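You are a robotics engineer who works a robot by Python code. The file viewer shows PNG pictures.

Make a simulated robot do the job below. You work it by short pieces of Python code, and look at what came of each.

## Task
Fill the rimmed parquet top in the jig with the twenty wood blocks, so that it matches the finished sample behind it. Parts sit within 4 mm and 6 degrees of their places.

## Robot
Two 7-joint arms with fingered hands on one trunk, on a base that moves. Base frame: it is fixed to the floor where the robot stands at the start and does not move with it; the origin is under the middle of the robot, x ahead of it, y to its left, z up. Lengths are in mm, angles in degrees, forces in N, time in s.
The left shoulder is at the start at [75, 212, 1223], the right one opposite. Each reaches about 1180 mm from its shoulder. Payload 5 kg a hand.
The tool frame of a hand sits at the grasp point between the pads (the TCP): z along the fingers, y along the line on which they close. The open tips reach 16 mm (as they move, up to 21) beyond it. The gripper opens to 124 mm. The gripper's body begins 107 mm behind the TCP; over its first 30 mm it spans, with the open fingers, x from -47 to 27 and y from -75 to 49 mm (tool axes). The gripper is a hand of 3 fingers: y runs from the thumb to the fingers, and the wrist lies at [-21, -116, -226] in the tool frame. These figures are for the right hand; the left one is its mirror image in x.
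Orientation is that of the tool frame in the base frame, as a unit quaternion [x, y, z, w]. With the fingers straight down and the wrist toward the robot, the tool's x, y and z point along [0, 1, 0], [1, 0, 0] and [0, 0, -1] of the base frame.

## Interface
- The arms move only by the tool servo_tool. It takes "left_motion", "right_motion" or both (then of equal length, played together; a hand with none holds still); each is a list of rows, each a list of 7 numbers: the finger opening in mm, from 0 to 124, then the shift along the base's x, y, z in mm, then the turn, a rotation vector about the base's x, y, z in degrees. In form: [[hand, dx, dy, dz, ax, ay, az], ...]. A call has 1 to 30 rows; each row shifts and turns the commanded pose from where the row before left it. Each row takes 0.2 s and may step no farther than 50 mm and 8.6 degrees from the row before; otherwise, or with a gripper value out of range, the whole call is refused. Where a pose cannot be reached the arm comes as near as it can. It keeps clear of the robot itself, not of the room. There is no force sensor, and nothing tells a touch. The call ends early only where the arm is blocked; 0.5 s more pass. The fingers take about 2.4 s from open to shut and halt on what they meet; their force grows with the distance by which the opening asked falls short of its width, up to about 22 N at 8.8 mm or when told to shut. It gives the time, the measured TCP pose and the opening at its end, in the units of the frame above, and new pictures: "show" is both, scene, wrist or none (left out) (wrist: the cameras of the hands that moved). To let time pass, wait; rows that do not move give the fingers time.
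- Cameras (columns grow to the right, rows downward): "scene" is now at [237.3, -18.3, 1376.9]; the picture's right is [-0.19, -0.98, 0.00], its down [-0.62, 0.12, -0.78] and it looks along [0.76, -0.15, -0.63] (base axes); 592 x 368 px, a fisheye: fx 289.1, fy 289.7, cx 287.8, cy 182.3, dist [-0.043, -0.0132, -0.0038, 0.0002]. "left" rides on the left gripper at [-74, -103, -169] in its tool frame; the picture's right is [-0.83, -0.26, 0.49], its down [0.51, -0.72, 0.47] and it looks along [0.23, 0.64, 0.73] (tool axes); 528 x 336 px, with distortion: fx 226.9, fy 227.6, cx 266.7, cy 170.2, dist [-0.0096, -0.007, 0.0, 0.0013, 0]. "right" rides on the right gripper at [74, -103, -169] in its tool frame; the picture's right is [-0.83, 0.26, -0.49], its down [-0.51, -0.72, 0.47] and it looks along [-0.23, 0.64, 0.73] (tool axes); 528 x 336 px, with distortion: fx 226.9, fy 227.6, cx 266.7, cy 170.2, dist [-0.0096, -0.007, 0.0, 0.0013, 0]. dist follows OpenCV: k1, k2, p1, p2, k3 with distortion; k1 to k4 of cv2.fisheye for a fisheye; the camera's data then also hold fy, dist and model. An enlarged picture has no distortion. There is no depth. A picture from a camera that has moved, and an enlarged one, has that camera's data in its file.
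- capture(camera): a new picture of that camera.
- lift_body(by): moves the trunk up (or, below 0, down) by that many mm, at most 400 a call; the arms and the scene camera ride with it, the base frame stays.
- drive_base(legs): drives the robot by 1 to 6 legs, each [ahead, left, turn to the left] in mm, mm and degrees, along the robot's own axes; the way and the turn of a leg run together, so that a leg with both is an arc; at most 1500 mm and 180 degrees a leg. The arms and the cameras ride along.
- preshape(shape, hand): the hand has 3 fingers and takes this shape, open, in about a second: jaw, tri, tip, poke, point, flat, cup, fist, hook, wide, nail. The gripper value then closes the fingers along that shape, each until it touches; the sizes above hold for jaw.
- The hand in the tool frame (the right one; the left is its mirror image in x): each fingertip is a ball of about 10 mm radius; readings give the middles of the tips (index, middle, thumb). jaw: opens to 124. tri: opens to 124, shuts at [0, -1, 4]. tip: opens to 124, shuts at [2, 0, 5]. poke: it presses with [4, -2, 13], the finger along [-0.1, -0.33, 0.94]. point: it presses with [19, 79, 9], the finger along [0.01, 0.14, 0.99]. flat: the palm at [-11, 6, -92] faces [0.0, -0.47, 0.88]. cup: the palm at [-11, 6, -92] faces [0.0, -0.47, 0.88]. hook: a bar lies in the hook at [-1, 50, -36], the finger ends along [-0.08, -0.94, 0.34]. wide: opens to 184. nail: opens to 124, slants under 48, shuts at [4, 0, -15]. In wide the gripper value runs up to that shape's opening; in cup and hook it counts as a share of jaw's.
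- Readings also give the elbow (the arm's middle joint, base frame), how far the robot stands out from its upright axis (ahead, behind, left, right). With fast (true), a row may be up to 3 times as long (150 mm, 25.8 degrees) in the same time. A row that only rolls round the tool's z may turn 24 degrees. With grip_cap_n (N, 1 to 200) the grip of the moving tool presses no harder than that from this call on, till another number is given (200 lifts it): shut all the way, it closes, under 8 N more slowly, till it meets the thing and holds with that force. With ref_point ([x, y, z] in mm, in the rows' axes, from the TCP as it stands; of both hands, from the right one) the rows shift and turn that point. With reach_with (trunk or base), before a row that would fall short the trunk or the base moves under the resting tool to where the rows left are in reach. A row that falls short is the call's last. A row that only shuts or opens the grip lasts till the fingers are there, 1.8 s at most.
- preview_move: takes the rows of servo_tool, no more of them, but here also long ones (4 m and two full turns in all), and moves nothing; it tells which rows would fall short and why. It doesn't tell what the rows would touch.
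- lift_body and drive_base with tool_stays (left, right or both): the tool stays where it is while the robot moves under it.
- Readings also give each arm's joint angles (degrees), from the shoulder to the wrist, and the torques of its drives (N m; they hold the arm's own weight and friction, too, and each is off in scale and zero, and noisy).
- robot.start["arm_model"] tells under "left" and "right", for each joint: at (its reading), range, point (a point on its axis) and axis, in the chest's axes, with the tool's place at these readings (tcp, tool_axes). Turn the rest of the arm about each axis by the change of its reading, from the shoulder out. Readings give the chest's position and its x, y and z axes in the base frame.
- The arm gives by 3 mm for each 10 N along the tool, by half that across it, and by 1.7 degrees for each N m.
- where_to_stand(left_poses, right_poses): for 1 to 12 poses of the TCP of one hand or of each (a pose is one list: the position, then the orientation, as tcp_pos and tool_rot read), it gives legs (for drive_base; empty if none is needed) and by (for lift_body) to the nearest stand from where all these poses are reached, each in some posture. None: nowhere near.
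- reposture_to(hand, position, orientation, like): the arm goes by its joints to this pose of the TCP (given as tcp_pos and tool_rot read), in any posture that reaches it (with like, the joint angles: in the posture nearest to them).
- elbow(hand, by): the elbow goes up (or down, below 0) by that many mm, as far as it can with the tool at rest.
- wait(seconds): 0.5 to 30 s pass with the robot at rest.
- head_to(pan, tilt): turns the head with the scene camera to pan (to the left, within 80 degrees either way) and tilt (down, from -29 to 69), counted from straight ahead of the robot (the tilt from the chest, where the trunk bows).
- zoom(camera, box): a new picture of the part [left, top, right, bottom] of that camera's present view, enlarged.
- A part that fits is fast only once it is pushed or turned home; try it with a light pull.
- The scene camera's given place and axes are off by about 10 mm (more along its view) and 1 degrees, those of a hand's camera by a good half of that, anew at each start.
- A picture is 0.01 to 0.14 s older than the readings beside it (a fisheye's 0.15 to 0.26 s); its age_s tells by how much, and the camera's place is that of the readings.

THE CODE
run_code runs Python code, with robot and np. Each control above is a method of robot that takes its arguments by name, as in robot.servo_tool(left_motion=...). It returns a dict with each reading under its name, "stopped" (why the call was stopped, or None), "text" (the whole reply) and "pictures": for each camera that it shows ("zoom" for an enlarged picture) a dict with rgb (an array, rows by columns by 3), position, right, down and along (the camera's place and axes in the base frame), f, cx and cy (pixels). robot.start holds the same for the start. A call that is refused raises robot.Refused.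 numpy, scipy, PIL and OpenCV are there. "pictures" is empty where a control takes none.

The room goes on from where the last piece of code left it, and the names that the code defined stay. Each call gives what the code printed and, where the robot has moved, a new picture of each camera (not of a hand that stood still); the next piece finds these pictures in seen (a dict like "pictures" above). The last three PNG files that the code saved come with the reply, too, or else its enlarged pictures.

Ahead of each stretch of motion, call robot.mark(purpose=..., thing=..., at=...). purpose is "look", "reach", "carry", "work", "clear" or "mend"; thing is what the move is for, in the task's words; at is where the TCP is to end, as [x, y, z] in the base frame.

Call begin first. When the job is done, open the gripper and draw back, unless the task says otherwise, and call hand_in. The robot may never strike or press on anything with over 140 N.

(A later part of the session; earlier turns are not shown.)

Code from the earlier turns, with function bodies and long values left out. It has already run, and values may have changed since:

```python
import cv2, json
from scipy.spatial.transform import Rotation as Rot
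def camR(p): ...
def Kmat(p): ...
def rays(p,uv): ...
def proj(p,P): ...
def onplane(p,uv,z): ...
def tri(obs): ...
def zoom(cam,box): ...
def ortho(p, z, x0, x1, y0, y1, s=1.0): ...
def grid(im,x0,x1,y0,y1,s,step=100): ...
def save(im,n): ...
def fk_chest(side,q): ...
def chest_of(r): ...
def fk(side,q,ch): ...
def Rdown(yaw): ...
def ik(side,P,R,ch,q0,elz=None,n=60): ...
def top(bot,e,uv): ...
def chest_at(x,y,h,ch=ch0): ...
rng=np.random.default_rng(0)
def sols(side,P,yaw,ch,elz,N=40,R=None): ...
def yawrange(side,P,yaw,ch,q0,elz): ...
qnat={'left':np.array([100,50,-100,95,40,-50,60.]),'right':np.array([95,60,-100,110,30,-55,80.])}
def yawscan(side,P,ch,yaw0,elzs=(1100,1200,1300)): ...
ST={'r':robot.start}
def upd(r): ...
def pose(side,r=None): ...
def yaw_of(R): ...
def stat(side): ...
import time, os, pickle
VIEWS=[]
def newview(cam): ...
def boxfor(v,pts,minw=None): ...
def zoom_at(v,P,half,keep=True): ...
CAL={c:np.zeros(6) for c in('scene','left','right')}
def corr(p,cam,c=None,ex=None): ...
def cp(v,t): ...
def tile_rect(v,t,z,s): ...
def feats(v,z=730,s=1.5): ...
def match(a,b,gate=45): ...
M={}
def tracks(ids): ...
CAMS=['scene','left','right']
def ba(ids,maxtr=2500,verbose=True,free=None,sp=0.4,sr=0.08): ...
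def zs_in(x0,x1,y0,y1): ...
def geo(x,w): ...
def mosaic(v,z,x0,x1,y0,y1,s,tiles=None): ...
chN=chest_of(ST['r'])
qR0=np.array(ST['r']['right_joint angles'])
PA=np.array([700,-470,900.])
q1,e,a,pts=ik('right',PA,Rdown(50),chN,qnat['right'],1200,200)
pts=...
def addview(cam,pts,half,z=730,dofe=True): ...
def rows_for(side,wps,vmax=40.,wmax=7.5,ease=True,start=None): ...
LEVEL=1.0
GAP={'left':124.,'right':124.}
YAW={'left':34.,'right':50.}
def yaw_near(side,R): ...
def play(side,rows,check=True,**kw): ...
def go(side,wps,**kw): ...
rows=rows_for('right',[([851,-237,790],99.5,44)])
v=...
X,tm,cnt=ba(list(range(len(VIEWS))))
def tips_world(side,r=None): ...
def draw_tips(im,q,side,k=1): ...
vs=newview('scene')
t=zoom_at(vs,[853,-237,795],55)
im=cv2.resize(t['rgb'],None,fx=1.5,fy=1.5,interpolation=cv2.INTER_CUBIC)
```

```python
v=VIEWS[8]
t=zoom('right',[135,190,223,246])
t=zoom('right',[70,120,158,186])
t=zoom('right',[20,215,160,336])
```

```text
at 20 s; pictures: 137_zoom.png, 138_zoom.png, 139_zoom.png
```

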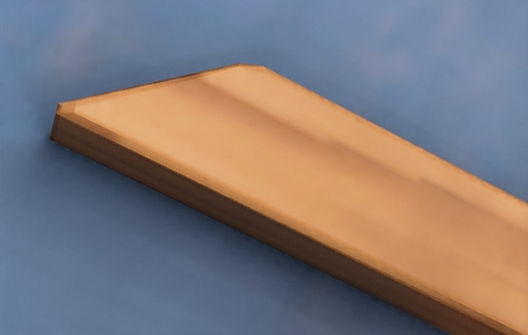

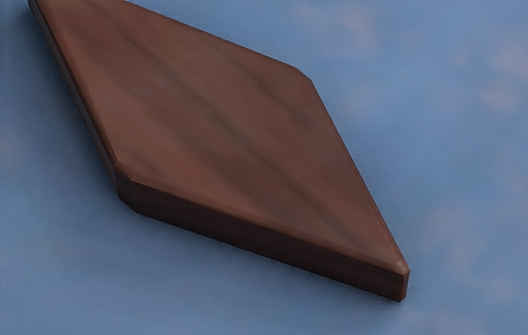

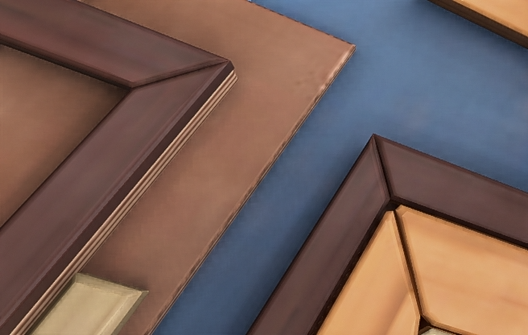

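```python
lib=r'''
from scipy.ndimage import map_coordinates, gaussian_filter1d
G=dict(zt=719.0,T=12.0,c=0.9,cb=0.3,a=50.0,w=20.0,ins=0.3,hi=105.7,ho=119.5,zf=735.5,zr=743.5,cr=0.8)
def poly(kind,G):
    a=G['a'];w=G['w'];h=a*(1+np.sqrt(.5))
    if kind=='d': L=a*np.cos(np.pi/8);S=a*np.sin(np.pi/8); return np.array([[L,0],[0,S],[-L,0],[0,-S]])
    if kind=='q': return np.array([[1,-1],[1,1],[-1,1],[-1,-1.]])*a/2
    if kind=='t': k=a*np.sqrt(.5); return np.array([[0,-k],[k,0],[0,k]])
    if kind=='s': return np.array([[w/2,-h-w],[w/2,h+w],[-w/2,h],[-w/2,-h]])
def Rz(d): c,s=np.cos(np.radians(d)),np.sin(np.radians(d)); return np.array([[c,-s,0],[s,c,0],[0,0,1.]])
def frame(o,G):
    p=o['p']; z0={'table':G['zt'],'tray':G['zf'],'abs':0}[o['on']]
    R=Rz(p[2])
    if p[4] or p[5]: R=R@Rot.from_rotvec(np.radians([p[4],p[5],0])).as_matrix()
    return np.array([p[0],p[1],z0+p[3]]),R
def edges_local(kind,G):
    """-> A,B,N arrays [edge, 3]; edge index = side*4+type. types: 0 chamfer top,1 chamfer low,2 crease mid,3 bottom"""
    A=[];B=[];N=[]
    if kind=='tray':
        for sg,h in((-1,G['hi']),(1,G['ho'])):
            V=np.array([[1,-1],[1,1],[-1,1],[-1,-1.]])*h
            for i in range(4):
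                a,b=V[i],V[(i+1)%4]; e=(b-a)/np.linalg.norm(b-a); n=np.array([e[1],-e[0]])*sg; c=G['cr']
                for off,z in((c,G['zr']),(0,G['zr']-c),(c/2,G['zr']-c/2),(0,G['zf'])):
                    A.append([*(a-off*n),z]);B.append([*(b-off*n),z]);N.append([*n,0])
    else:
        V=poly(kind,G);c=G['c'];T=G['T']
        for i in range(len(V)):
            a,b=V[i],V[(i+1)%len(V)]; e=(b-a)/np.linalg.norm(b-a); n=np.array([e[1],-e[0]])
            for off,z in((c,T),(0,T-c),(c/2,T-c/2),(0,G['cb'])):
                off+=G['ins']; A.append([*(a-off*n),z]);B.append([*(b-off*n),z]);N.append([*n,0])
    return np.array(A),np.array(B),np.array(N)
def edges_world(o,G):
    A,B,N=edges_local(o['k'],G); t,R=frame(o,G); return A@R.T+t,B@R.T+t,N@R.T,R[:,2]
def hidden_by_prism(P,C,o,shrink=0.6):
    t,R=frame(o,G); p=(P-t)@R; c=(C-t)@R; d=c-p
    if o['k']=='tray': return np.zeros(len(P),bool)
    V=poly(o['k'],G); pl=[(np.array([0,0,1.]),G['T']),(np.array([0,0,-1.]),0)]
    for i in range(len(V)):
        a,b=V[i],V[(i+1)%len(V)]; e=(b-a)/np.linalg.norm(b-a); n=np.array([e[1],-e[0],0]); pl.append((n,n[:2]@a-G['ins']))
    lo=np.zeros(len(P));hi=np.ones(len(P))
    for n,h in pl:
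        num=h-shrink-p@n; den=d@n; tt=num/np.where(np.abs(den)<1e-9,1e-9,den)
        hi=np.where(den>0,np.minimum(hi,tt),hi); lo=np.where(den<=0,np.maximum(lo,tt),lo)
    return lo<hi
def hand_caps(st,side):
    """rough capsules of the hand (tool frame) for masking"""
    m=1 if side=='right' else -1; tp=np.array(st[side+'_fingertips']); caps=[]
    for k,xb in((0,12*m),(1,-16*m)):
        T=tp[k]; mid=np.array([T[0],0.55*T[1]+38,-38]); base=np.array([xb,25,-95])
        caps+=[(T,T+(mid-T)*.4,13),(T+(mid-T)*.4,mid,16),(mid,base,18)]
    T=tp[2]; k1=np.array([T[0],T[1]*.85-16,T[2]-14]); k2=np.array([0,T[1]*.5-28,-52]); k3=np.array([0,-45,-100])
    caps+=[(T,T,13),(k1,k1,16.5),(k1,k2,15),(k2+(k3-k2)*.3,k3,24),(np.array([-10*m,20,-100]),np.array([-15*m,-110,-190]),45),(np.array([-21*m,-116,-226]),np.array([-21*m,-150,-270]),55)]
    p,R=pose(side,st); return [(p+R@a,p+R@b,r) for a,b,r in caps]
def hidden_by_hand(P,C,st):
    out=np.zeros(len(P),bool); d=P-C; L=np.linalg.norm(d,axis=1); d=d/L[:,None]
    for side in('left','right'):
        caps=hand_caps(st,side); p,R=pose(side,st); m=1 if side=='right' else -1
        if np.linalg.norm(C-p)>300:
            caps.append((p+R@np.array([-21*m,-150,-270]),np.array(st[side+'_elbow']),60)); caps.append((p+R@np.array([74*m,-103,-169]),p+R@np.array([30*m,-110,-190]),25))
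        for a,b,r in caps:
            for u in np.linspace(0,1,max(2,int(np.linalg.norm(b-a)/r*2.5)+1)):
                q=a+(b-a)*u-C; s=np.clip(d@q,0,L); out|=np.linalg.norm(q-s[:,None]*d,axis=1)<r
    return out
def measure(v,name,others=(),rng_mm=2.5,step=4.0,types=(0,1,2,3),o=None,mask=True,tiles=None):
    o=o or OBJ[name]; A,B,N,up=edges_world(o,G); tiles=tiles or v['tiles']
    if not tiles: return []
    Q=[cp(v,t) for t in tiles]; C=Q[0]['position']; pts=[]
    for i in range(0,len(A),4):
        L=np.linalg.norm(B[i]-A[i]); e=(B[i]-A[i])/L; st=step*(2 if L>100 else 1)
        m0=8 if o['k']!='q' else 6
        for s in np.linspace(m0,L-m0,max(2,int((L-2*m0)/st)+1)):
            d=C-(A[i]+e*s); d/=np.linalg.norm(d); nd=N[i]@d
            if nd>0.12: ty=[2,3] if not(o['k']=='tray') else ([3] if i<16 else [])
            elif nd<-0.03: ty=[1] if (N[i]+up)@d>0 else [0]
            else: ty=[]
            for k in ty:
                if k in types: pts.append((i+k,A[i+k]+e*s,e,N[i],nd))
    if not pts: return []
    P=np.array([p[1] for p in pts]); hid=hidden_by_hand(P,C,v['st']) if mask else np.zeros(len(P),bool)
    for on in others:
        if on!=name: hid|=hidden_by_prism(P,C,OBJ[on],-0.3)
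    obs=[]; order=np.argsort([-t['f'] for t in tiles]); UV=[proj(q,P) for q in Q]
    for j,(ei,p,e,n,nd) in enumerate(pts):
        if hid[j]: continue
        d=p-C; D=np.linalg.norm(d); d/=D; m=np.cross(d,e); m/=np.linalg.norm(m)
        for ti in order:
            q=Q[ti]; H,W=q['rgb'].shape[:2]; u=UV[ti][j]; zc=(p-C)@camR(q)[2]; mg=(rng_mm+3)*q['f']/max(zc,1)
            if zc>0 and mg<u[0]<W-mg and mg<u[1]<H-mg: break
        else: continue
        res=D/q['f']*(zc/D)**1.5; ds=min(0.15,res/2); rr=rng_mm
        if ei%4>=2: rr=min(rr,max(0.45*nd*(G['T'] if o['k']!='tray' else G['zr']-G['zf']),0.7))
        ss=np.arange(-rr-4*res,rr+4*res,ds); al=np.linspace(-step/2,step/2,7)
        PP=p+ss[:,None,None]*m+al[None,:,None]*e; uv=proj(q,PP.reshape(-1,3)).astype(np.float32).reshape(len(ss),len(al),2)
        prof=cv2.remap(np.ascontiguousarray(q['rgb']).astype(np.float32) if 'f32' not in tiles[ti] else tiles[ti]['f32'],uv[...,0],uv[...,1],cv2.INTER_LINEAR).mean(1)
        if 'f32' not in tiles[ti]: tiles[ti]['f32']=np.ascontiguousarray(q['rgb']).astype(np.float32)
        gr=np.linalg.norm(gaussian_filter1d(prof,max(res*0.8,0.12)/ds,axis=0,order=1,mode='nearest'),axis=1)/ds*max(res,0.15)
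        ok=np.where((np.abs(ss)<=rr)&(gr>=np.roll(gr,1))&(gr>=np.roll(gr,-1)))[0]
        if not len(ok): continue
        k=ok[np.argmax(gr[ok]*(1-0.3*(ss[ok]/rr)**2))]
        if gr[k]<2.5: continue
        den=gr[k-1]-2*gr[k]+gr[k+1]; s=ss[k]+(0.5*(gr[k-1]-gr[k+1])/den*ds if den<0 else 0)
        b=(p+s*m-C)@camR(q).T
        sg=np.hypot(0.12,res*0.45)*(2.5 if ei%4==2 else (1.5 if ei%4==3 else 1))
        obs.append((v['id'],name,ei,b/np.linalg.norm(b),sg,s))
    for t in tiles: t.pop('f32',None)
    return obs
def ex_total(v,x_ex,st1):
    ex=np.array(x_ex,float)
    if v['id']<3:
        h=np.radians(st1[2]); p=v['base']['position']; ex[2]+=st1[2]; ex[3]+=st1[0]-h*p[1]; ex[4]+=st1[1]+h*p[0]
    return ex
GSIG=dict(zt=5,T=2,c=.3,cb=.4,a=1,w=1.5,ins=.5,hi=3,ho=3,zf=5,zr=5,cr=.3)
def solve(obs,objs={},views=(),cams=(),gl=(),st1=False,T=None,iters=4,scale=2.0,extra=None,sp=0.5,sr=0.08,oprior=None):
    """objs: name->list of free dofs"""
    spec=[]
    for n,dofs in objs.items(): spec+=[(OBJ[n]['p'],k,OBJ[n]['p'][k],(oprior or {}).get(k,20)) for k in dofs]
    for i in views:
        VIEWS[i].setdefault('e0',np.zeros(6)); spec+=[(VIEWS[i]['e0'],k,0,sr if k<3 else sp) for k in range(6)]
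    for c in cams: spec+=[(CAL[c],k,0,([.8]*3+[7,7,25] if c=='scene' else [.5]*3+[4,4,14])[k]) for k in range(6)]
    for k in gl: spec.append((G,k,G0[k],GSIG[k]))
    if st1: spec+=[(CAL['st1'],k,0,[2.5,2.5,.2][k]) for k in range(3)]
    x=np.array([s[0][s[1]] for s in spec],float); mu=np.array([s[2] for s in spec],float); sg=np.array([s[3] for s in spec],float)
    ov=np.array([o[0] for o in obs]); on=np.array([o[1] for o in obs]); oe=np.array([o[2] for o in obs]); ob=np.array([o[3] for o in obs]); osg=np.array([o[4] for o in obs])
    names=sorted(set(on)); sel={n:np.where(on==n)[0] for n in names}; vids=set(ov.tolist())
    if T:
        ti=np.array([i for i,t in enumerate(T) for _ in t]); vi=np.array([a for t in T for a,_ in t]); TB=np.array([b/np.linalg.norm(b) for t in T for _,b in t]); nT=len(T); tw=np.ones(len(ti)); vids|=set(vi.tolist())
    def setx(x):
        for s,val in zip(spec,x): s[0][s[1]]=val
        for i in views: VIEWS[i]['ex']=ex_total(VIEWS[i],VIEWS[i]['e0'],CAL['st1'])
    def geo(x):
        setx(x); Ps=np.zeros((len(VIEWS),3));Rs=np.zeros((len(VIEWS),3,3))
        for i in vids:
            q=cp(VIEWS[i],VIEWS[i]['base']); Ps[i]=q['position']; Rs[i]=[q['right'],q['down'],q['along']]
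        A=np.zeros((len(obs),3));E=A.copy()
        for n in names:
            a,b,_,_=edges_world(OBJ[n],G); A[sel[n]]=a[oe[sel[n]]]; E[sel[n]]=(b-a)[oe[sel[n]]]
        d=np.einsum('ni,nij->nj',ob,Rs[ov]); m=np.cross(d,E); m/=np.linalg.norm(m,axis=1)[:,None]
        r=((Ps[ov]-A)*m).sum(1)
        if not T: return r,None,None
        d=np.einsum('ni,nij->nj',TB,Rs[vi]); o=Ps[vi]; Mx=(np.eye(3)-d[:,:,None]*d[:,None,:])*(tw*tw+1e-6)[:,None,None]
        Mo=np.einsum('nij,nj->ni',Mx,o)
        AA=np.stack([np.bincount(ti,Mx.reshape(-1,9)[:,k],nT) for k in range(9)],1); bb=np.stack([np.bincount(ti,Mo[:,k],nT) for k in range(3)],1)
        X=np.linalg.solve(AA.reshape(nT,3,3)+1e-10*np.eye(3),bb[:,:,None])[:,:,0]; e=X[ti]-o; dist=(e*d).sum(1)
        return r,e-dist[:,None]*d,(X,dist)
    for it in range(iters):
        r,e,xd=geo(x); sc=scale*(1+2*(iters-1-it)/max(1,iters-1))
        w=0.6/osg/np.sqrt(1+(r/osg/sc)**2)**1.5
        if T:
            s0=0.15+np.abs(xd[1])/2500; tm=np.zeros(nT); np.maximum.at(tm,ti,np.linalg.norm(e,axis=1)/s0)
            tw=(0.5/(1+(tm/(sc/2))**2))[ti]/s0; tw[(xd[0][ti,2]<690)|(xd[0][ti,2]>1000)]*=0.01
        def fun(x):
            r,e,_=geo(x); return np.r_[r*w,(e*tw[:,None]).ravel() if T else [],(x-mu)/sg,extra() if extra else []]
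        f0=fun(x); J=np.array([(fun(x+1e-3*np.eye(len(x))[k])-f0)/1e-3 for k in range(len(x))]).T
        H=J.T@J; x=x-np.linalg.solve(H,J.T@f0)
    r,_,_=geo(x); sd=np.sqrt(np.diag(np.linalg.inv(H)))
    return r,{(id(s[0]),s[1]):d for s,d in zip(spec,sd)}
def draw(im,q,names,k=1,col=(0,255,0),ty=(1,3)):
    for n in names:
        A,B,N,up=edges_world(OBJ[n],G)
        for i in range(len(A)):
            if i%4 in ty and (i%4!=3 or N[i]@(q['position']-A[i])>0):
                P=A[i]+np.linspace(0,1,8)[:,None]*(B[i]-A[i])
                if ((P-q['position'])@camR(q)[2]).min()<20: continue
                cv2.polylines(im,[np.round(((proj(q,P)+.5)*k-.5)*16).clip(-1e6,1e6).astype(np.int32)],False,col,1,cv2.LINE_AA,4)
def show(v,t,names,k=2,obs=None,fn='o1.png',tips=None):
    im=cv2.resize(t['rgb'],None,fx=k,fy=k,interpolation=cv2.INTER_CUBIC); q=cp(v,t); draw(im,q,names,k)
    for o in obs or []:
        if o[0]==v['id']:
            u=(proj(q,q['position']+100*o[3]@camR(q))[0]+.5)*k-.5
            if np.abs(u).max()<1e4: cv2.circle(im,(int(u[0]*16),int(u[1]*16)),24,(255,0,255),-1,cv2.LINE_AA,4)
    if tips: draw_tips(im,q,tips,k)
    if fn: save(im,fn)
    return im
'''
open('lib1.py','w').write(lib); exec(lib); G0=dict(G)
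def mk(k,x,y,a,on='table'): return dict(k=k,p=np.array([x,y,a,0,0,0.]),on=on)
def mkd(p,q): return mk('d',(p[0]+q[0])/2,(p[1]+q[1])/2,np.degrees(np.arctan2(p[1]-q[1],p[0]-q[0])))
def mkt(p,q,ap): m=(np.array(p)+q)/2; e=np.array(p)-q; n=np.array([e[1],-e[0]]); n=n*np.sign(n@(ap-m)); return mk('t',*m,np.degrees(np.arctan2(n[1],n[0])))
def mks(p,q,side):
    m=(np.array(p)+q)/2; e=np.array(p,float)-q; n=np.array([e[1],-e[0]])/np.linalg.norm(e); n=n*np.sign(n@side); return mk('s',*(m-10*n),np.degrees(np.arctan2(n[1],n[0])))
OBJ={'S1':mks((925,-62),(720,-121),(0,-1)),'S2':mks((983,-174),(774,-155),(0,-1)),'S3':mks((958,-229),(751,-263),(0,-1)),'S4':mks((614,422),(650,212),(-1,0)),
'T1':mkt((487,-121),(432,-84),(478,-74)),'T2':mkt((464,-184),(477,-247),(503,-209)),'T3':mkt((590,-211),(614,-272),(571,-257)),'T4':mkt((608,-643),(542,-658),(582,-680)),
'R1':mkd((655,-62),(662,-149)),'R2':mkd((760,-626),(672,-631)),'R3':mkd((652,-709),(565,-717)),
'D1':mkd((727,-240),(640,-236)),'D2':mkd((431,96),(459,12)),'D3':mkd((653,-762),(567,-779)),'D4':mkd((673,493),(684,403)),
'Q1':mk('q',876,-591,-9),'Q2':mk('q',671,-822,14),'Q3':mk('q',800,557,0),'Q4':mk('q',808,462,0),
'tray':mk('tray',637,-451,11,'abs')}
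def top_overlay(v,z,x0,x1,y0,y1,s,names):
    im=mosaic(v,z,x0,x1,y0,y1,s); C=cp(v,v['base'])['position']
    for n in names:
        A,B,N,_=edges_world(OBJ[n],G)
        for i in range(1,len(A),4):
            PP=np.array([A[i],B[i]]); PP=C+(PP-C)*((z-C[2])/(PP[:,2]-C[2]))[:,None]
            uv=np.c_[(y1-PP[:,1])*s-.5,(x1-PP[:,0])*s-.5]; cv2.polylines(im,[np.round(uv*16).astype(np.int32)],False,(0,255,0),1,cv2.LINE_AA,4)
    return im
save(top_overlay(VIEWS[6],731,400,1020,-870,-250,1.7,OBJ),'o1.png'); save(top_overlay(VIEWS[6],731,400,1020,-300,620,1.4,OBJ),'o2.png')
```

```text
at 20 s; pictures: o1.png, o2.png
```

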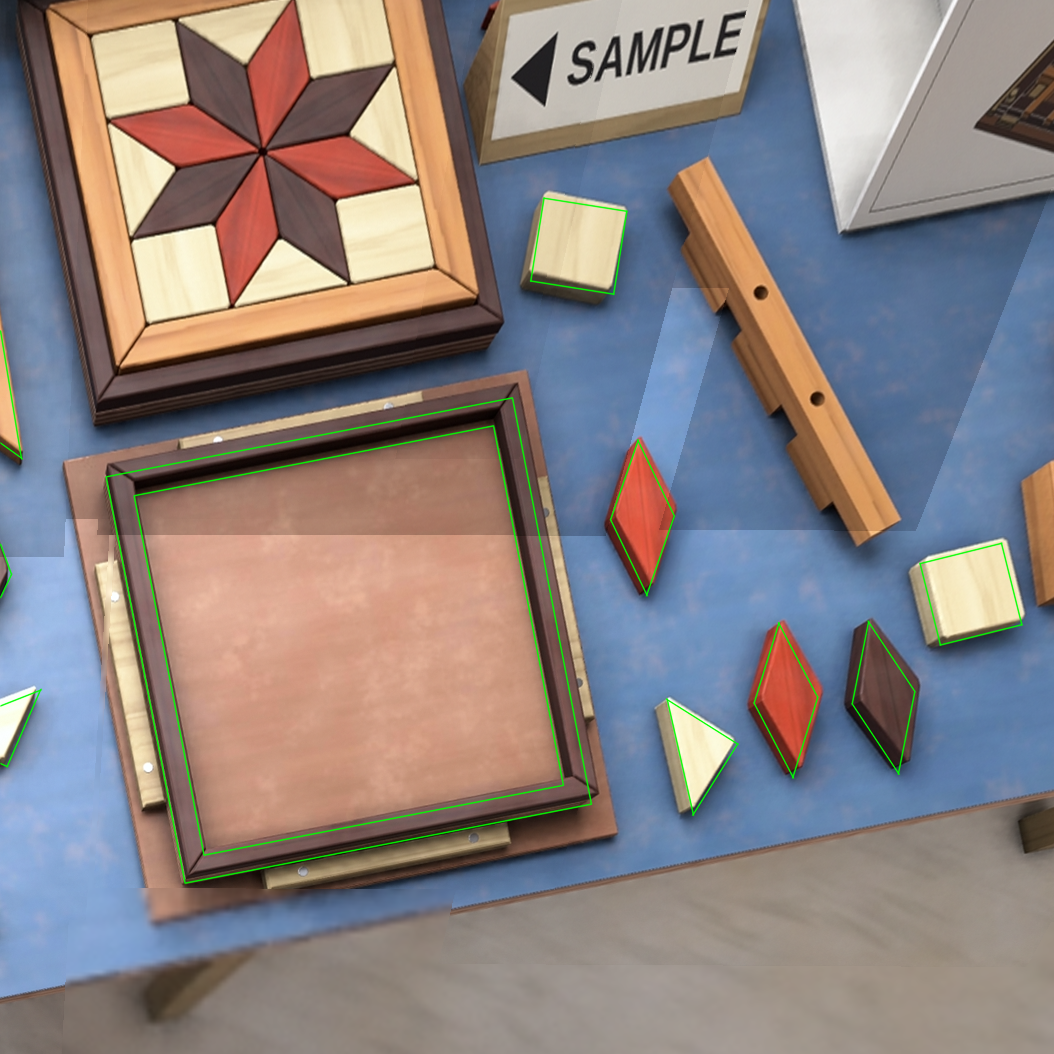

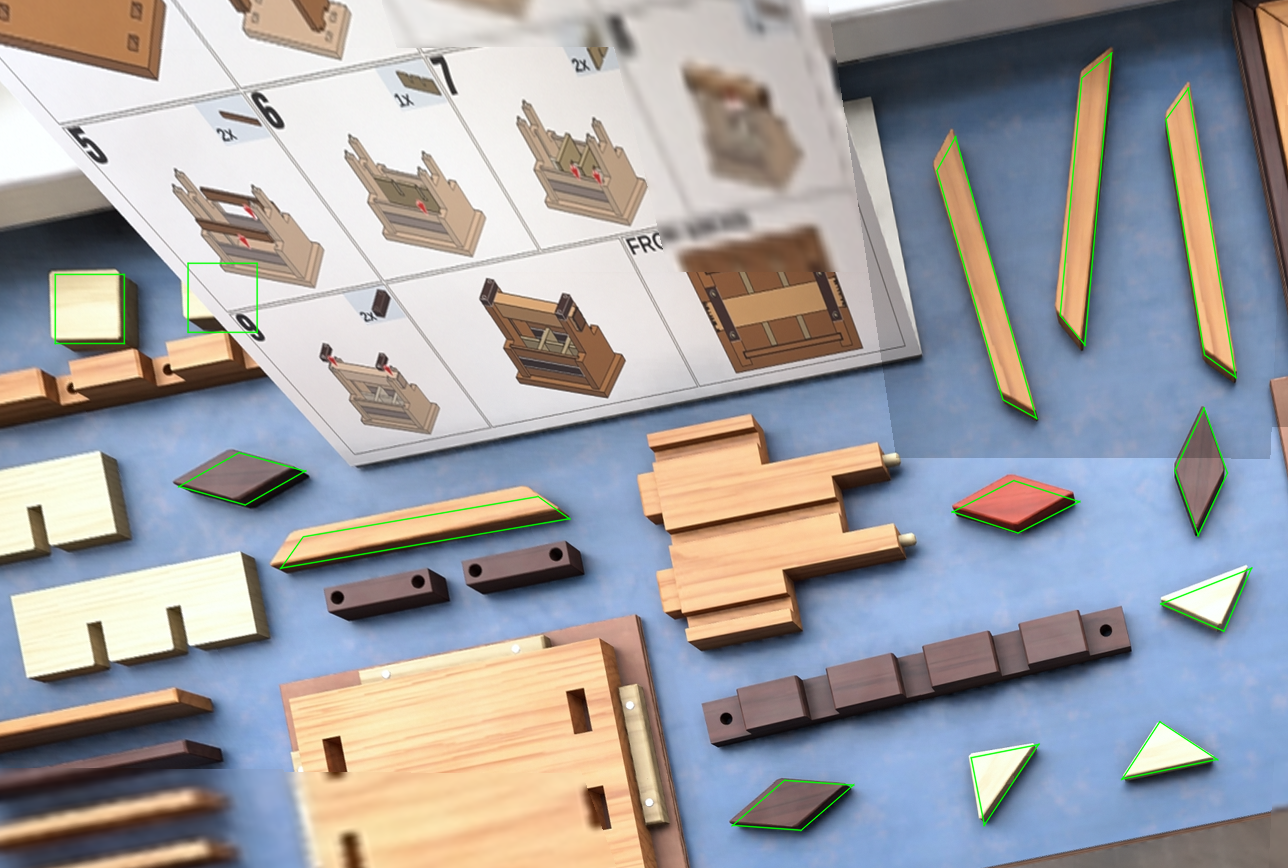

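```python
for n,d in dict(tray=(6.5,0),S4=(4,3),Q3=(2,3),Q4=(0,4),R1=(3,0),D4=(2,2),Q1=(2,0),D3=(1,-2),T3=(2,0),S1=(2,1),S2=(2,1)).items(): OBJ[n]['p'][:2]+=d
for v in VIEWS[:9]:
    v['e0']=v['ex'].copy() if v['id']>=3 else np.zeros(6)
ids=list(range(9))
def allobs(ids,names,r,types=(0,1,2,3)):
    ob=[]
    for i in ids:
        for n in names:
            if n=='Q4' and VIEWS[i]['cam']=='scene': continue
            ob+=measure(VIEWS[i],n,rng_mm=r,types=types)
    return ob
t0=time.time()
for r in(4,2.5):
    obs=allobs(ids,OBJ,r,types=(0,1) if r>3 else (0,1,2,3))
    for n in OBJ:
        o=[x for x in obs if x[1]==n]; solve(o,{n:[0,1,2]},scale=4,oprior={0:3,1:3,2:3})
    print(len(obs),time.time()-t0)
def pick_tracks(ids,maxtr=900):
    T=tracks(set(ids)); T=[t for t in T if any(VIEWS[vi]['cam']!='scene' for vi,_ in t) or (len(t)>2 and rng.random()<0.2)]
    if len(T)>maxtr:
        w=np.array([len(t)**2 for t in T],float); T=[T[i] for i in rng.choice(len(T),maxtr,False,w/w.sum())]
    return T
TR=pick_tracks(ids)
for rr in(2,1.3):
    obs=allobs(ids,OBJ,rr)
    r,sd=solve(obs,{n:[0,1,2] for n in OBJ},views=ids,cams=CAMS,gl=list(G),st1=True,T=TR,iters=3)
    print(len(obs),np.median(np.abs(r)),time.time()-t0)
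    print({k:(round(x,2),round(sd[id(G),k],2)) for k,x in G.items()})
with np.printoptions(precision=2):
    for c in CAMS: print(c,CAL[c],np.array([sd[id(CAL[c]),k] for k in range(6)]))
    for n,o in OBJ.items(): print(n,o['p'][:3],sum(x[1]==n for x in obs))
    for i in ids: print(i,VIEWS[i]['e0'])
```

```text
2358 3.6565768718719482
5565 9.756858110427856
5576 0.14477249892620137 19.976752519607544
{'zt': (np.float64(719.38), np.float64(1.85)), 'T': (np.float64(12.22), np.float64(0.4)), 'c': (np.float64(0.3), np.float64(0.08)), 'cb': (np.float64(0.29), np.float64(0.39)), 'a': (np.float64(50.07), np.float64(0.12)), 'w': (np.float64(21.98), np.float64(0.08)), 'ins': (np.float64(0.5), np.float64(0.03)), 'hi': (np.float64(105.77), np.float64(0.23)), 'ho': (np.float64(119.31), np.float64(0.27)), 'zf': (np.float64(737.58), np.float64(1.8)), 'zr': (np.float64(745.52), np.float64(1.82)), 'cr': (np.float64(0.81), np.float64(0.3))}
5675 0.12774466789026917 29.511561155319214
{'zt': (np.float64(719.35), np.float64(1.84)), 'T': (np.float64(12.18), np.float64(0.4)), 'c': (np.float64(0.23), np.float64(0.08)), 'cb': (np.float64(0.3), np.float64(0.39)), 'a': (np.float64(50.07), np.float64(0.12)), 'w': (np.float64(22.04), np.float64(0.07)), 'ins': (np.float64(0.5), np.float64(0.03)), 'hi': (np.float64(105.87), np.float64(0.23)), 'ho': (np.float64(119.22), np.float64(0.26)), 'zf': (np.float64(737.51), np.float64(1.8)), 'zr': (np.float64(745.7), np.float64(1.81)), 'cr': (np.float64(0.81), np.float64(0.3))}
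scene [ -0.16   1.     0.39  -5.23   5.33 -21.75] [0.05 0.11 0.11 0.73 1.17 1.29]
left [-0.22 -0.13 -0.3  -0.02 -0.81 -8.84] [0.12 0.12 0.13 1.51 1.75 1.6 ]
right [ 0.41 -0.4   0.28 -0.97 -3.22 19.44] [0.08 0.08 0.11 1.   1.09 1.36]
S1 [825.11 -80.6  -73.58] 330
S2 [ 883.81 -153.64  -96.11] 449
S3 [ 856.99 -236.63  -80.67] 423
S4 [ 646.41  325.51 -168.78] 355
T1 [ 461.45 -100.8    54.41] 133
T2 [ 471.59 -215.69   12.13] 195
T3 [ 605.71 -240.35 -159.26] 267
T4 [ 577.83 -649.94  -77.16] 193
R1 [ 663.48 -103.95   96.64] 281
R2 [ 720.64 -630.8     4.56] 240
R3 [ 612.8  -716.61    6.66] 217
D1 [ 686.96 -237.4    -3.06] 299
D2 [446.57  56.97 108.37] 140
D3 [ 615.03 -774.36   14.74] 216
D4 [681.17 452.75  97.28] 268
Q1 [ 879.73 -591.    -11.2 ] 255
Q2 [ 674.94 -824.71   13.72] 240
Q3 [802.49 558.7    1.48] 275
Q4 [812.51 464.86   3.2 ] 84
tray [ 644.47 -451.73   11.19] 815
0 [-0.    0.05 -0.   -0.26  0.59  0.2 ]
1 [-0.01 -0.04 -0.03  0.14 -0.76 -1.02]
2 [ 0.01  0.01  0.05  0.11  0.15 -0.01]
3 [ 0.05  0.04  0.02  0.07 -1.33 -0.18]
4 [ 0.05  0.01 -0.02 -0.18  0.55  0.16]
5 [-0.01 -0.01 -0.04 -0.09 -0.16  0.03]
6 [-0.04 -0.09 -0.01  0.1   0.81 -0.08]
7 [-0.08 -0.01 -0.02  0.02  0.46  0.22]
8 [ 0.03  0.04  0.08  0.1  -0.31  0.63]
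at 20 s; pictures: none, as the robot has not moved
```

```python
v=VIEWS[7]
ims=[show(v,v['tiles'][i],['tray'],k=1.3,obs=[o for o in obs if o[1]=='tray'],fn=None) for i in(0,1,4,5)]
h=min(i.shape[0] for i in ims);w=min(i.shape[1] for i in ims)
save(np.vstack([np.hstack([i[:h,:w] for i in ims[:2]]),np.hstack([i[:h,:w] for i in ims[2:]])]),'o1.png')
v=VIEWS[6]; show(v,v['tiles'][10],['tray'],k=2,obs=[o for o in obs if o[1]=='tray'],fn='o2.png');
```

```text
at 20 s; pictures: o1.png, o2.png
```

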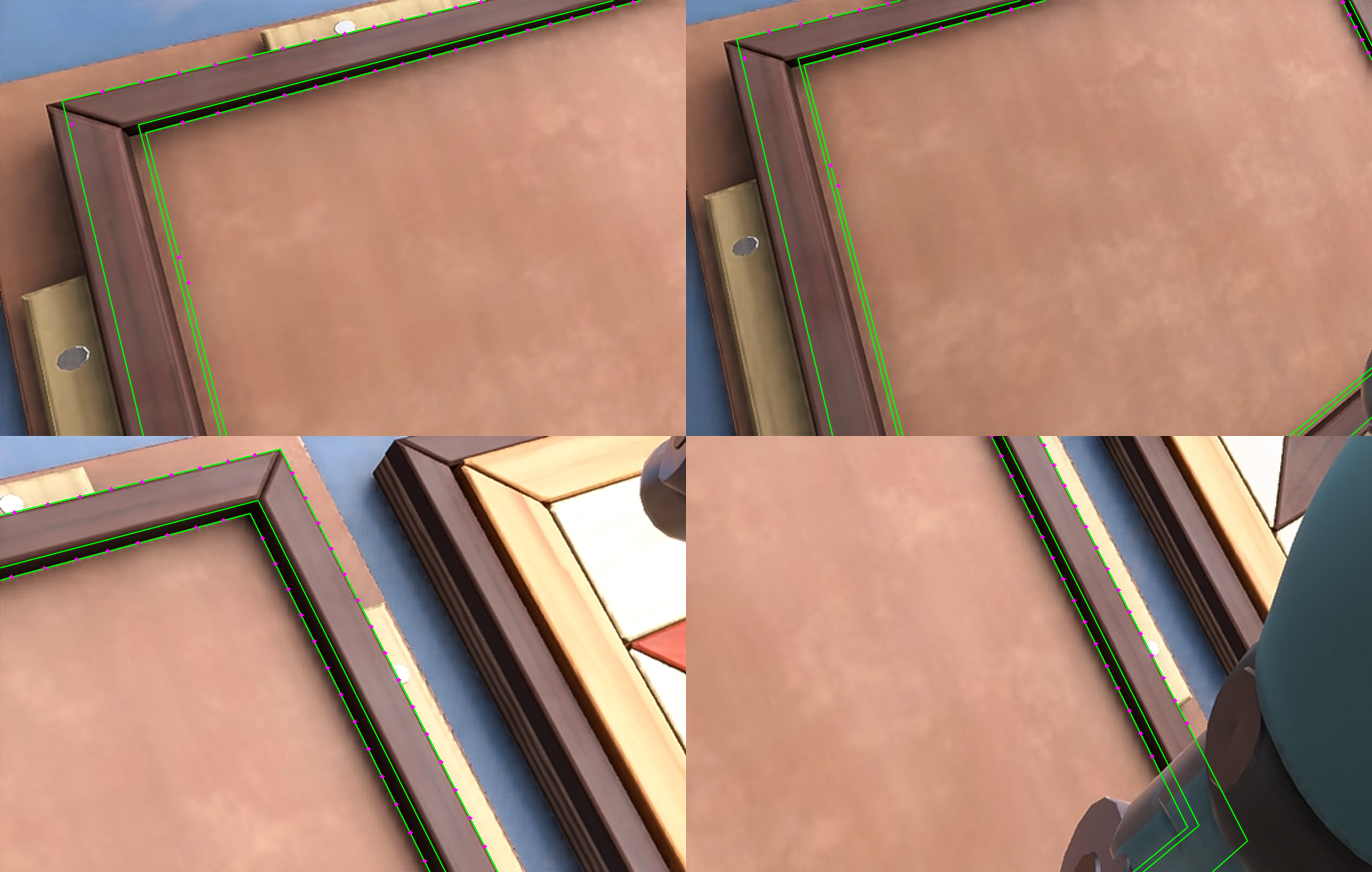

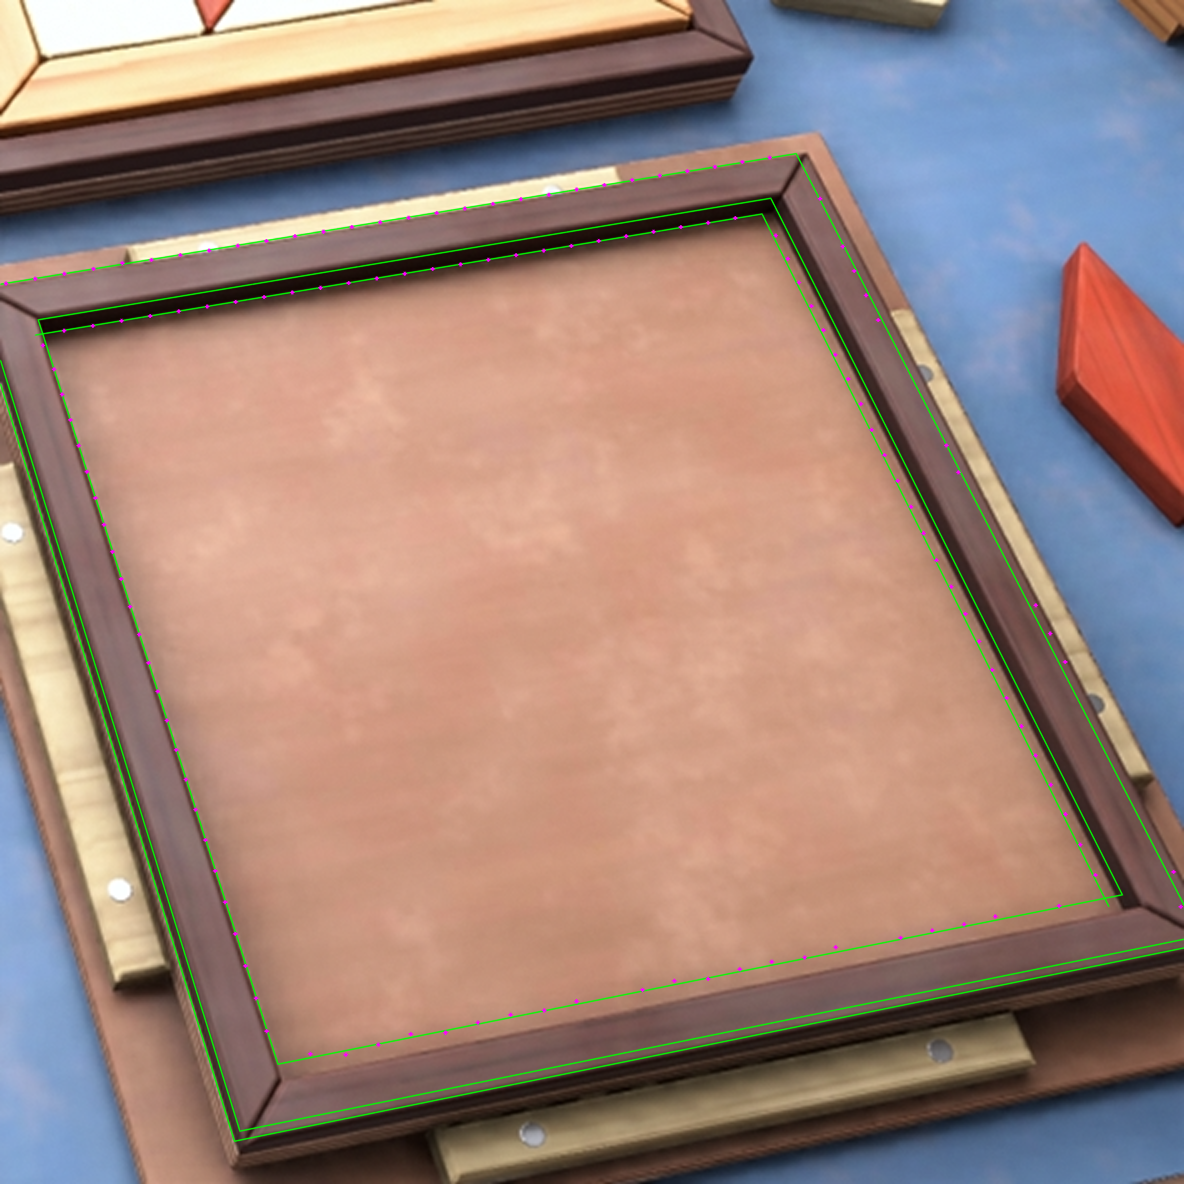

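```python
G.update(hi=107.8,ho=121.5); G0.update(hi=107.8,ho=121.5,w=22.0,zf=737.4,zr=745.5,zt=719.4)
OBJ['tray']['p'][:2]+=Rz(11.2)[:2,:2]@[-2,-2]
for rr in(2,1.2):
    obs=allobs(ids,OBJ,rr)
    r,sd=solve(obs,{n:[0,1,2] for n in OBJ},views=ids,cams=CAMS,gl=list(G),st1=True,T=TR,iters=3)
    print(len(obs),np.median(np.abs(r)))
print({k:(round(float(x),2),round(float(sd[id(G),k]),2)) for k,x in G.items()})
with np.printoptions(precision=2):
    for c in CAMS: print(c,CAL[c],np.array([sd[id(CAL[c]),k] for k in range(6)]))
    for n in('S3','tray'): print(n,OBJ[n]['p'][:3])
    for i in ids: print(i,VIEWS[i]['e0'])
import collections
for ty in range(4):
    s=[abs(x) for x,o in zip(r,obs) if o[2]%4==ty and o[1]!='tray']; print(ty,len(s),np.median(s) if s else '')
v=VIEWS[8]
ims=[show(v,v['tiles'][i],['tray','S3','D1'],k=1.3,obs=obs,fn=None) for i in(0,2,3,5)]
h=min(i.shape[0] for i in ims);w=min(i.shape[1] for i in ims)
save(np.vstack([np.hstack([i[:h,:w] for i in ims[:2]]),np.hstack([i[:h,:w] for i in ims[2:]])]),'o1.png')
v=VIEWS[6]; show(v,v['tiles'][10],['tray'],k=2,obs=[o for o in obs if o[1]=='tray'],fn='o2.png');
```

```text
5803 0.11305431273819977
5784 0.11085403306837094
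{'zt': (720.43, 1.84), 'T': (12.16, 0.4), 'c': (0.23, 0.08), 'cb': (0.3, 0.39), 'a': (49.92, 0.11), 'w': (21.95, 0.07), 'ins': (0.47, 0.03), 'hi': (107.57, 0.22), 'ho': (120.61, 0.26), 'zf': (738.34, 1.8), 'zr': (746.97, 1.81), 'cr': (0.81, 0.3)}
scene [ -0.22   1.04   0.35  -6.1    4.43 -21.8 ] [0.05 0.11 0.11 0.72 1.16 1.28]
left [-0.26 -0.05 -0.31 -0.07 -0.94 -9.09] [0.12 0.12 0.13 1.51 1.74 1.6 ]
right [ 0.4  -0.44  0.25 -0.72 -4.21 18.88] [0.08 0.08 0.11 1.   1.08 1.35]
S3 [ 856.16 -236.36  -80.66]
tray [ 642.71 -453.14   11.19]
0 [-0.01  0.03  0.01 -0.26  0.58 -0.2 ]
1 [-0.02 -0.01 -0.02  0.11 -0.73 -0.83]
2 [-0.    0.02  0.04  0.14  0.11 -0.08]
3 [ 0.04  0.05  0.02  0.11 -1.27 -0.09]
4 [ 0.04  0.04 -0.01 -0.14  0.47  0.36]
5 [ 0.   -0.02 -0.03 -0.13 -0.13  0.09]
6 [-0.04 -0.08 -0.02  0.17  0.75  0.23]
7 [-0.05 -0.01 -0.03 -0.07  0.42 -0.07]
8 [ 0.05  0.04  0.07  0.07 -0.21  0.55]
0 287 0.08886573167859524
1 1483 0.07740609969607704
2 1555 0.2859547252197814
3 1534 0.09624046190242552
at 20 s; pictures: o1.png, o2.png
```

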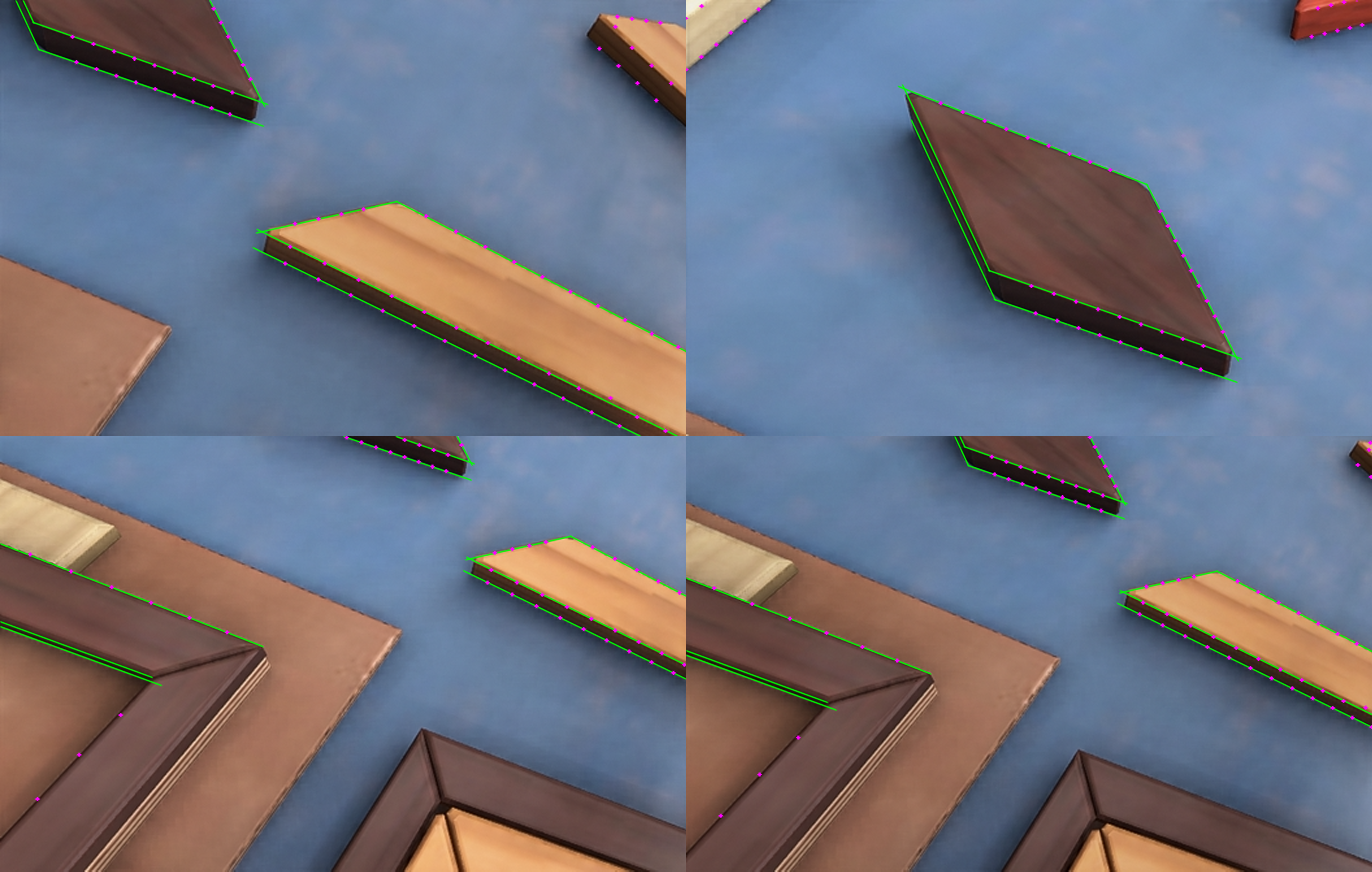

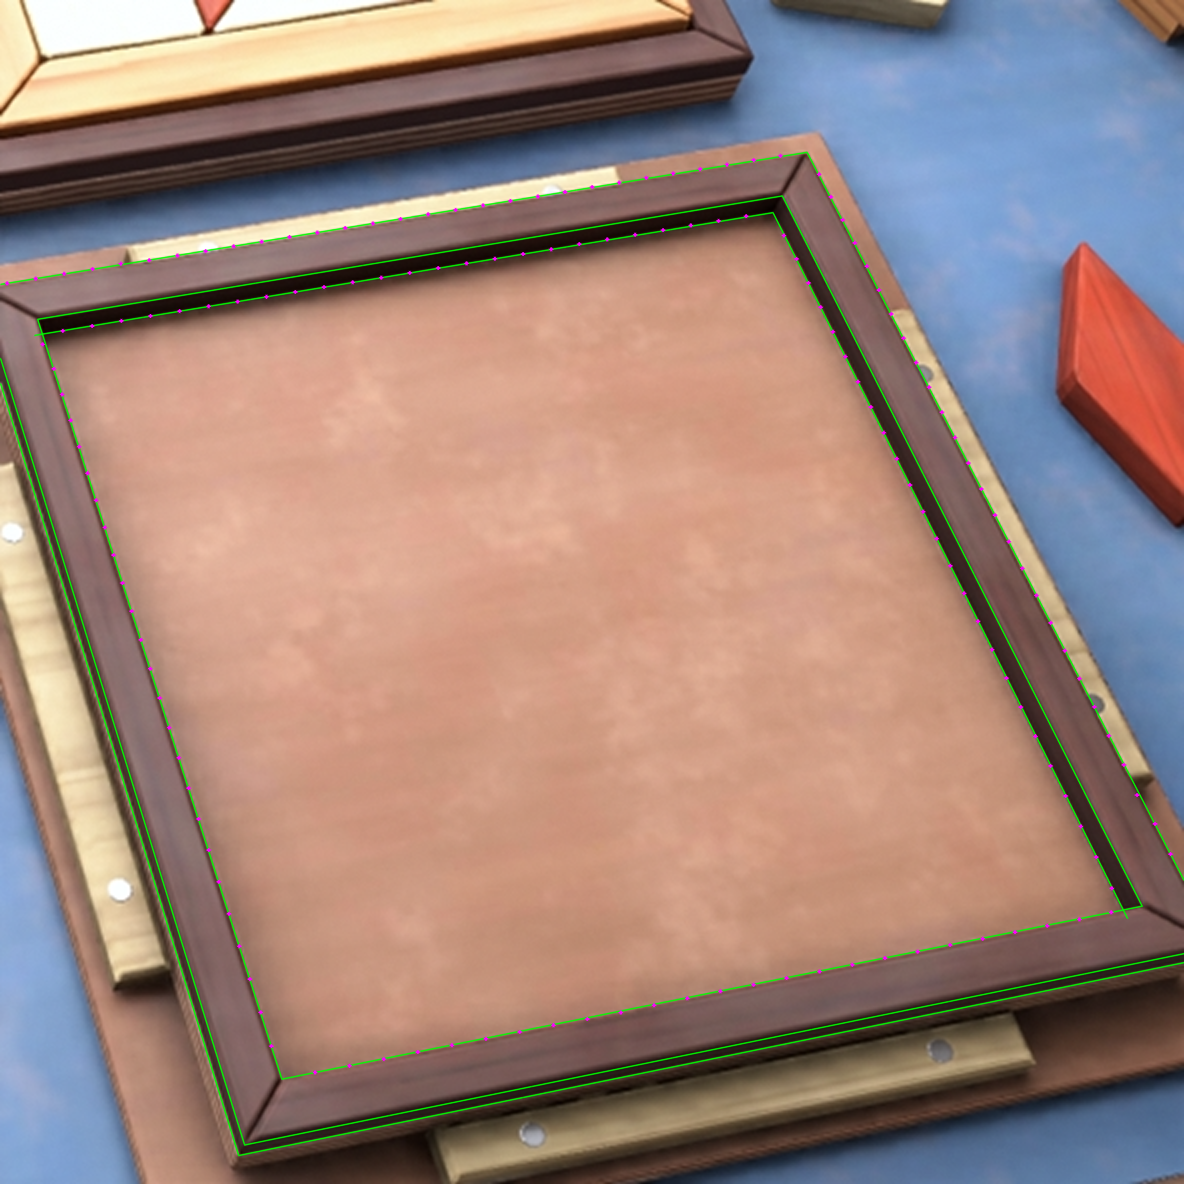

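```python
vs=VIEWS[9]; vs['e0']=VIEWS[6]['e0'].copy(); vs['ex']=vs['e0'].copy()
for P in[(760,-250),(680,-240),(660,-100),(780,-100),(600,-240),(720,-340),(560,-360),(600,-540)]: zoom_at(vs,[*P,730],60)
ob9=allobs([9],['S1','S2','S3','D1','R1','T3','tray'],1.5); r,_=solve(ob9,views=[9]); print(len(ob9),np.median(np.abs(r)),vs['e0'].round(2).tolist())
v=VIEWS[8]
TW=tips_world('right'); print(TW)
tA=zoom_at(v,TW[:2].mean(0),16,False); tB=zoom_at(v,TW[2],14,False); tC=zoom_at(vs,TW.mean(0)+[0,-8,0],30,False)
a=show(v,tA,[],k=2,fn=None,tips='right'); b=show(v,tB,[],k=2,fn=None,tips='right'); save(np.vstack([a,b]),'o1.png')
c=show(vs,tC,[],k=2,fn='o2.png',tips='right')
```

```text
336 0.12206532154822014 [0.01, 0.03, 0.01, 0.06, 0.44, 0.19]
[[ 840.  -207.8  785. ]
 [ 863.  -203.4  784.1]
 [ 858.5 -271.1  784.5]]
at 20 s; pictures: o1.png, o2.png
```

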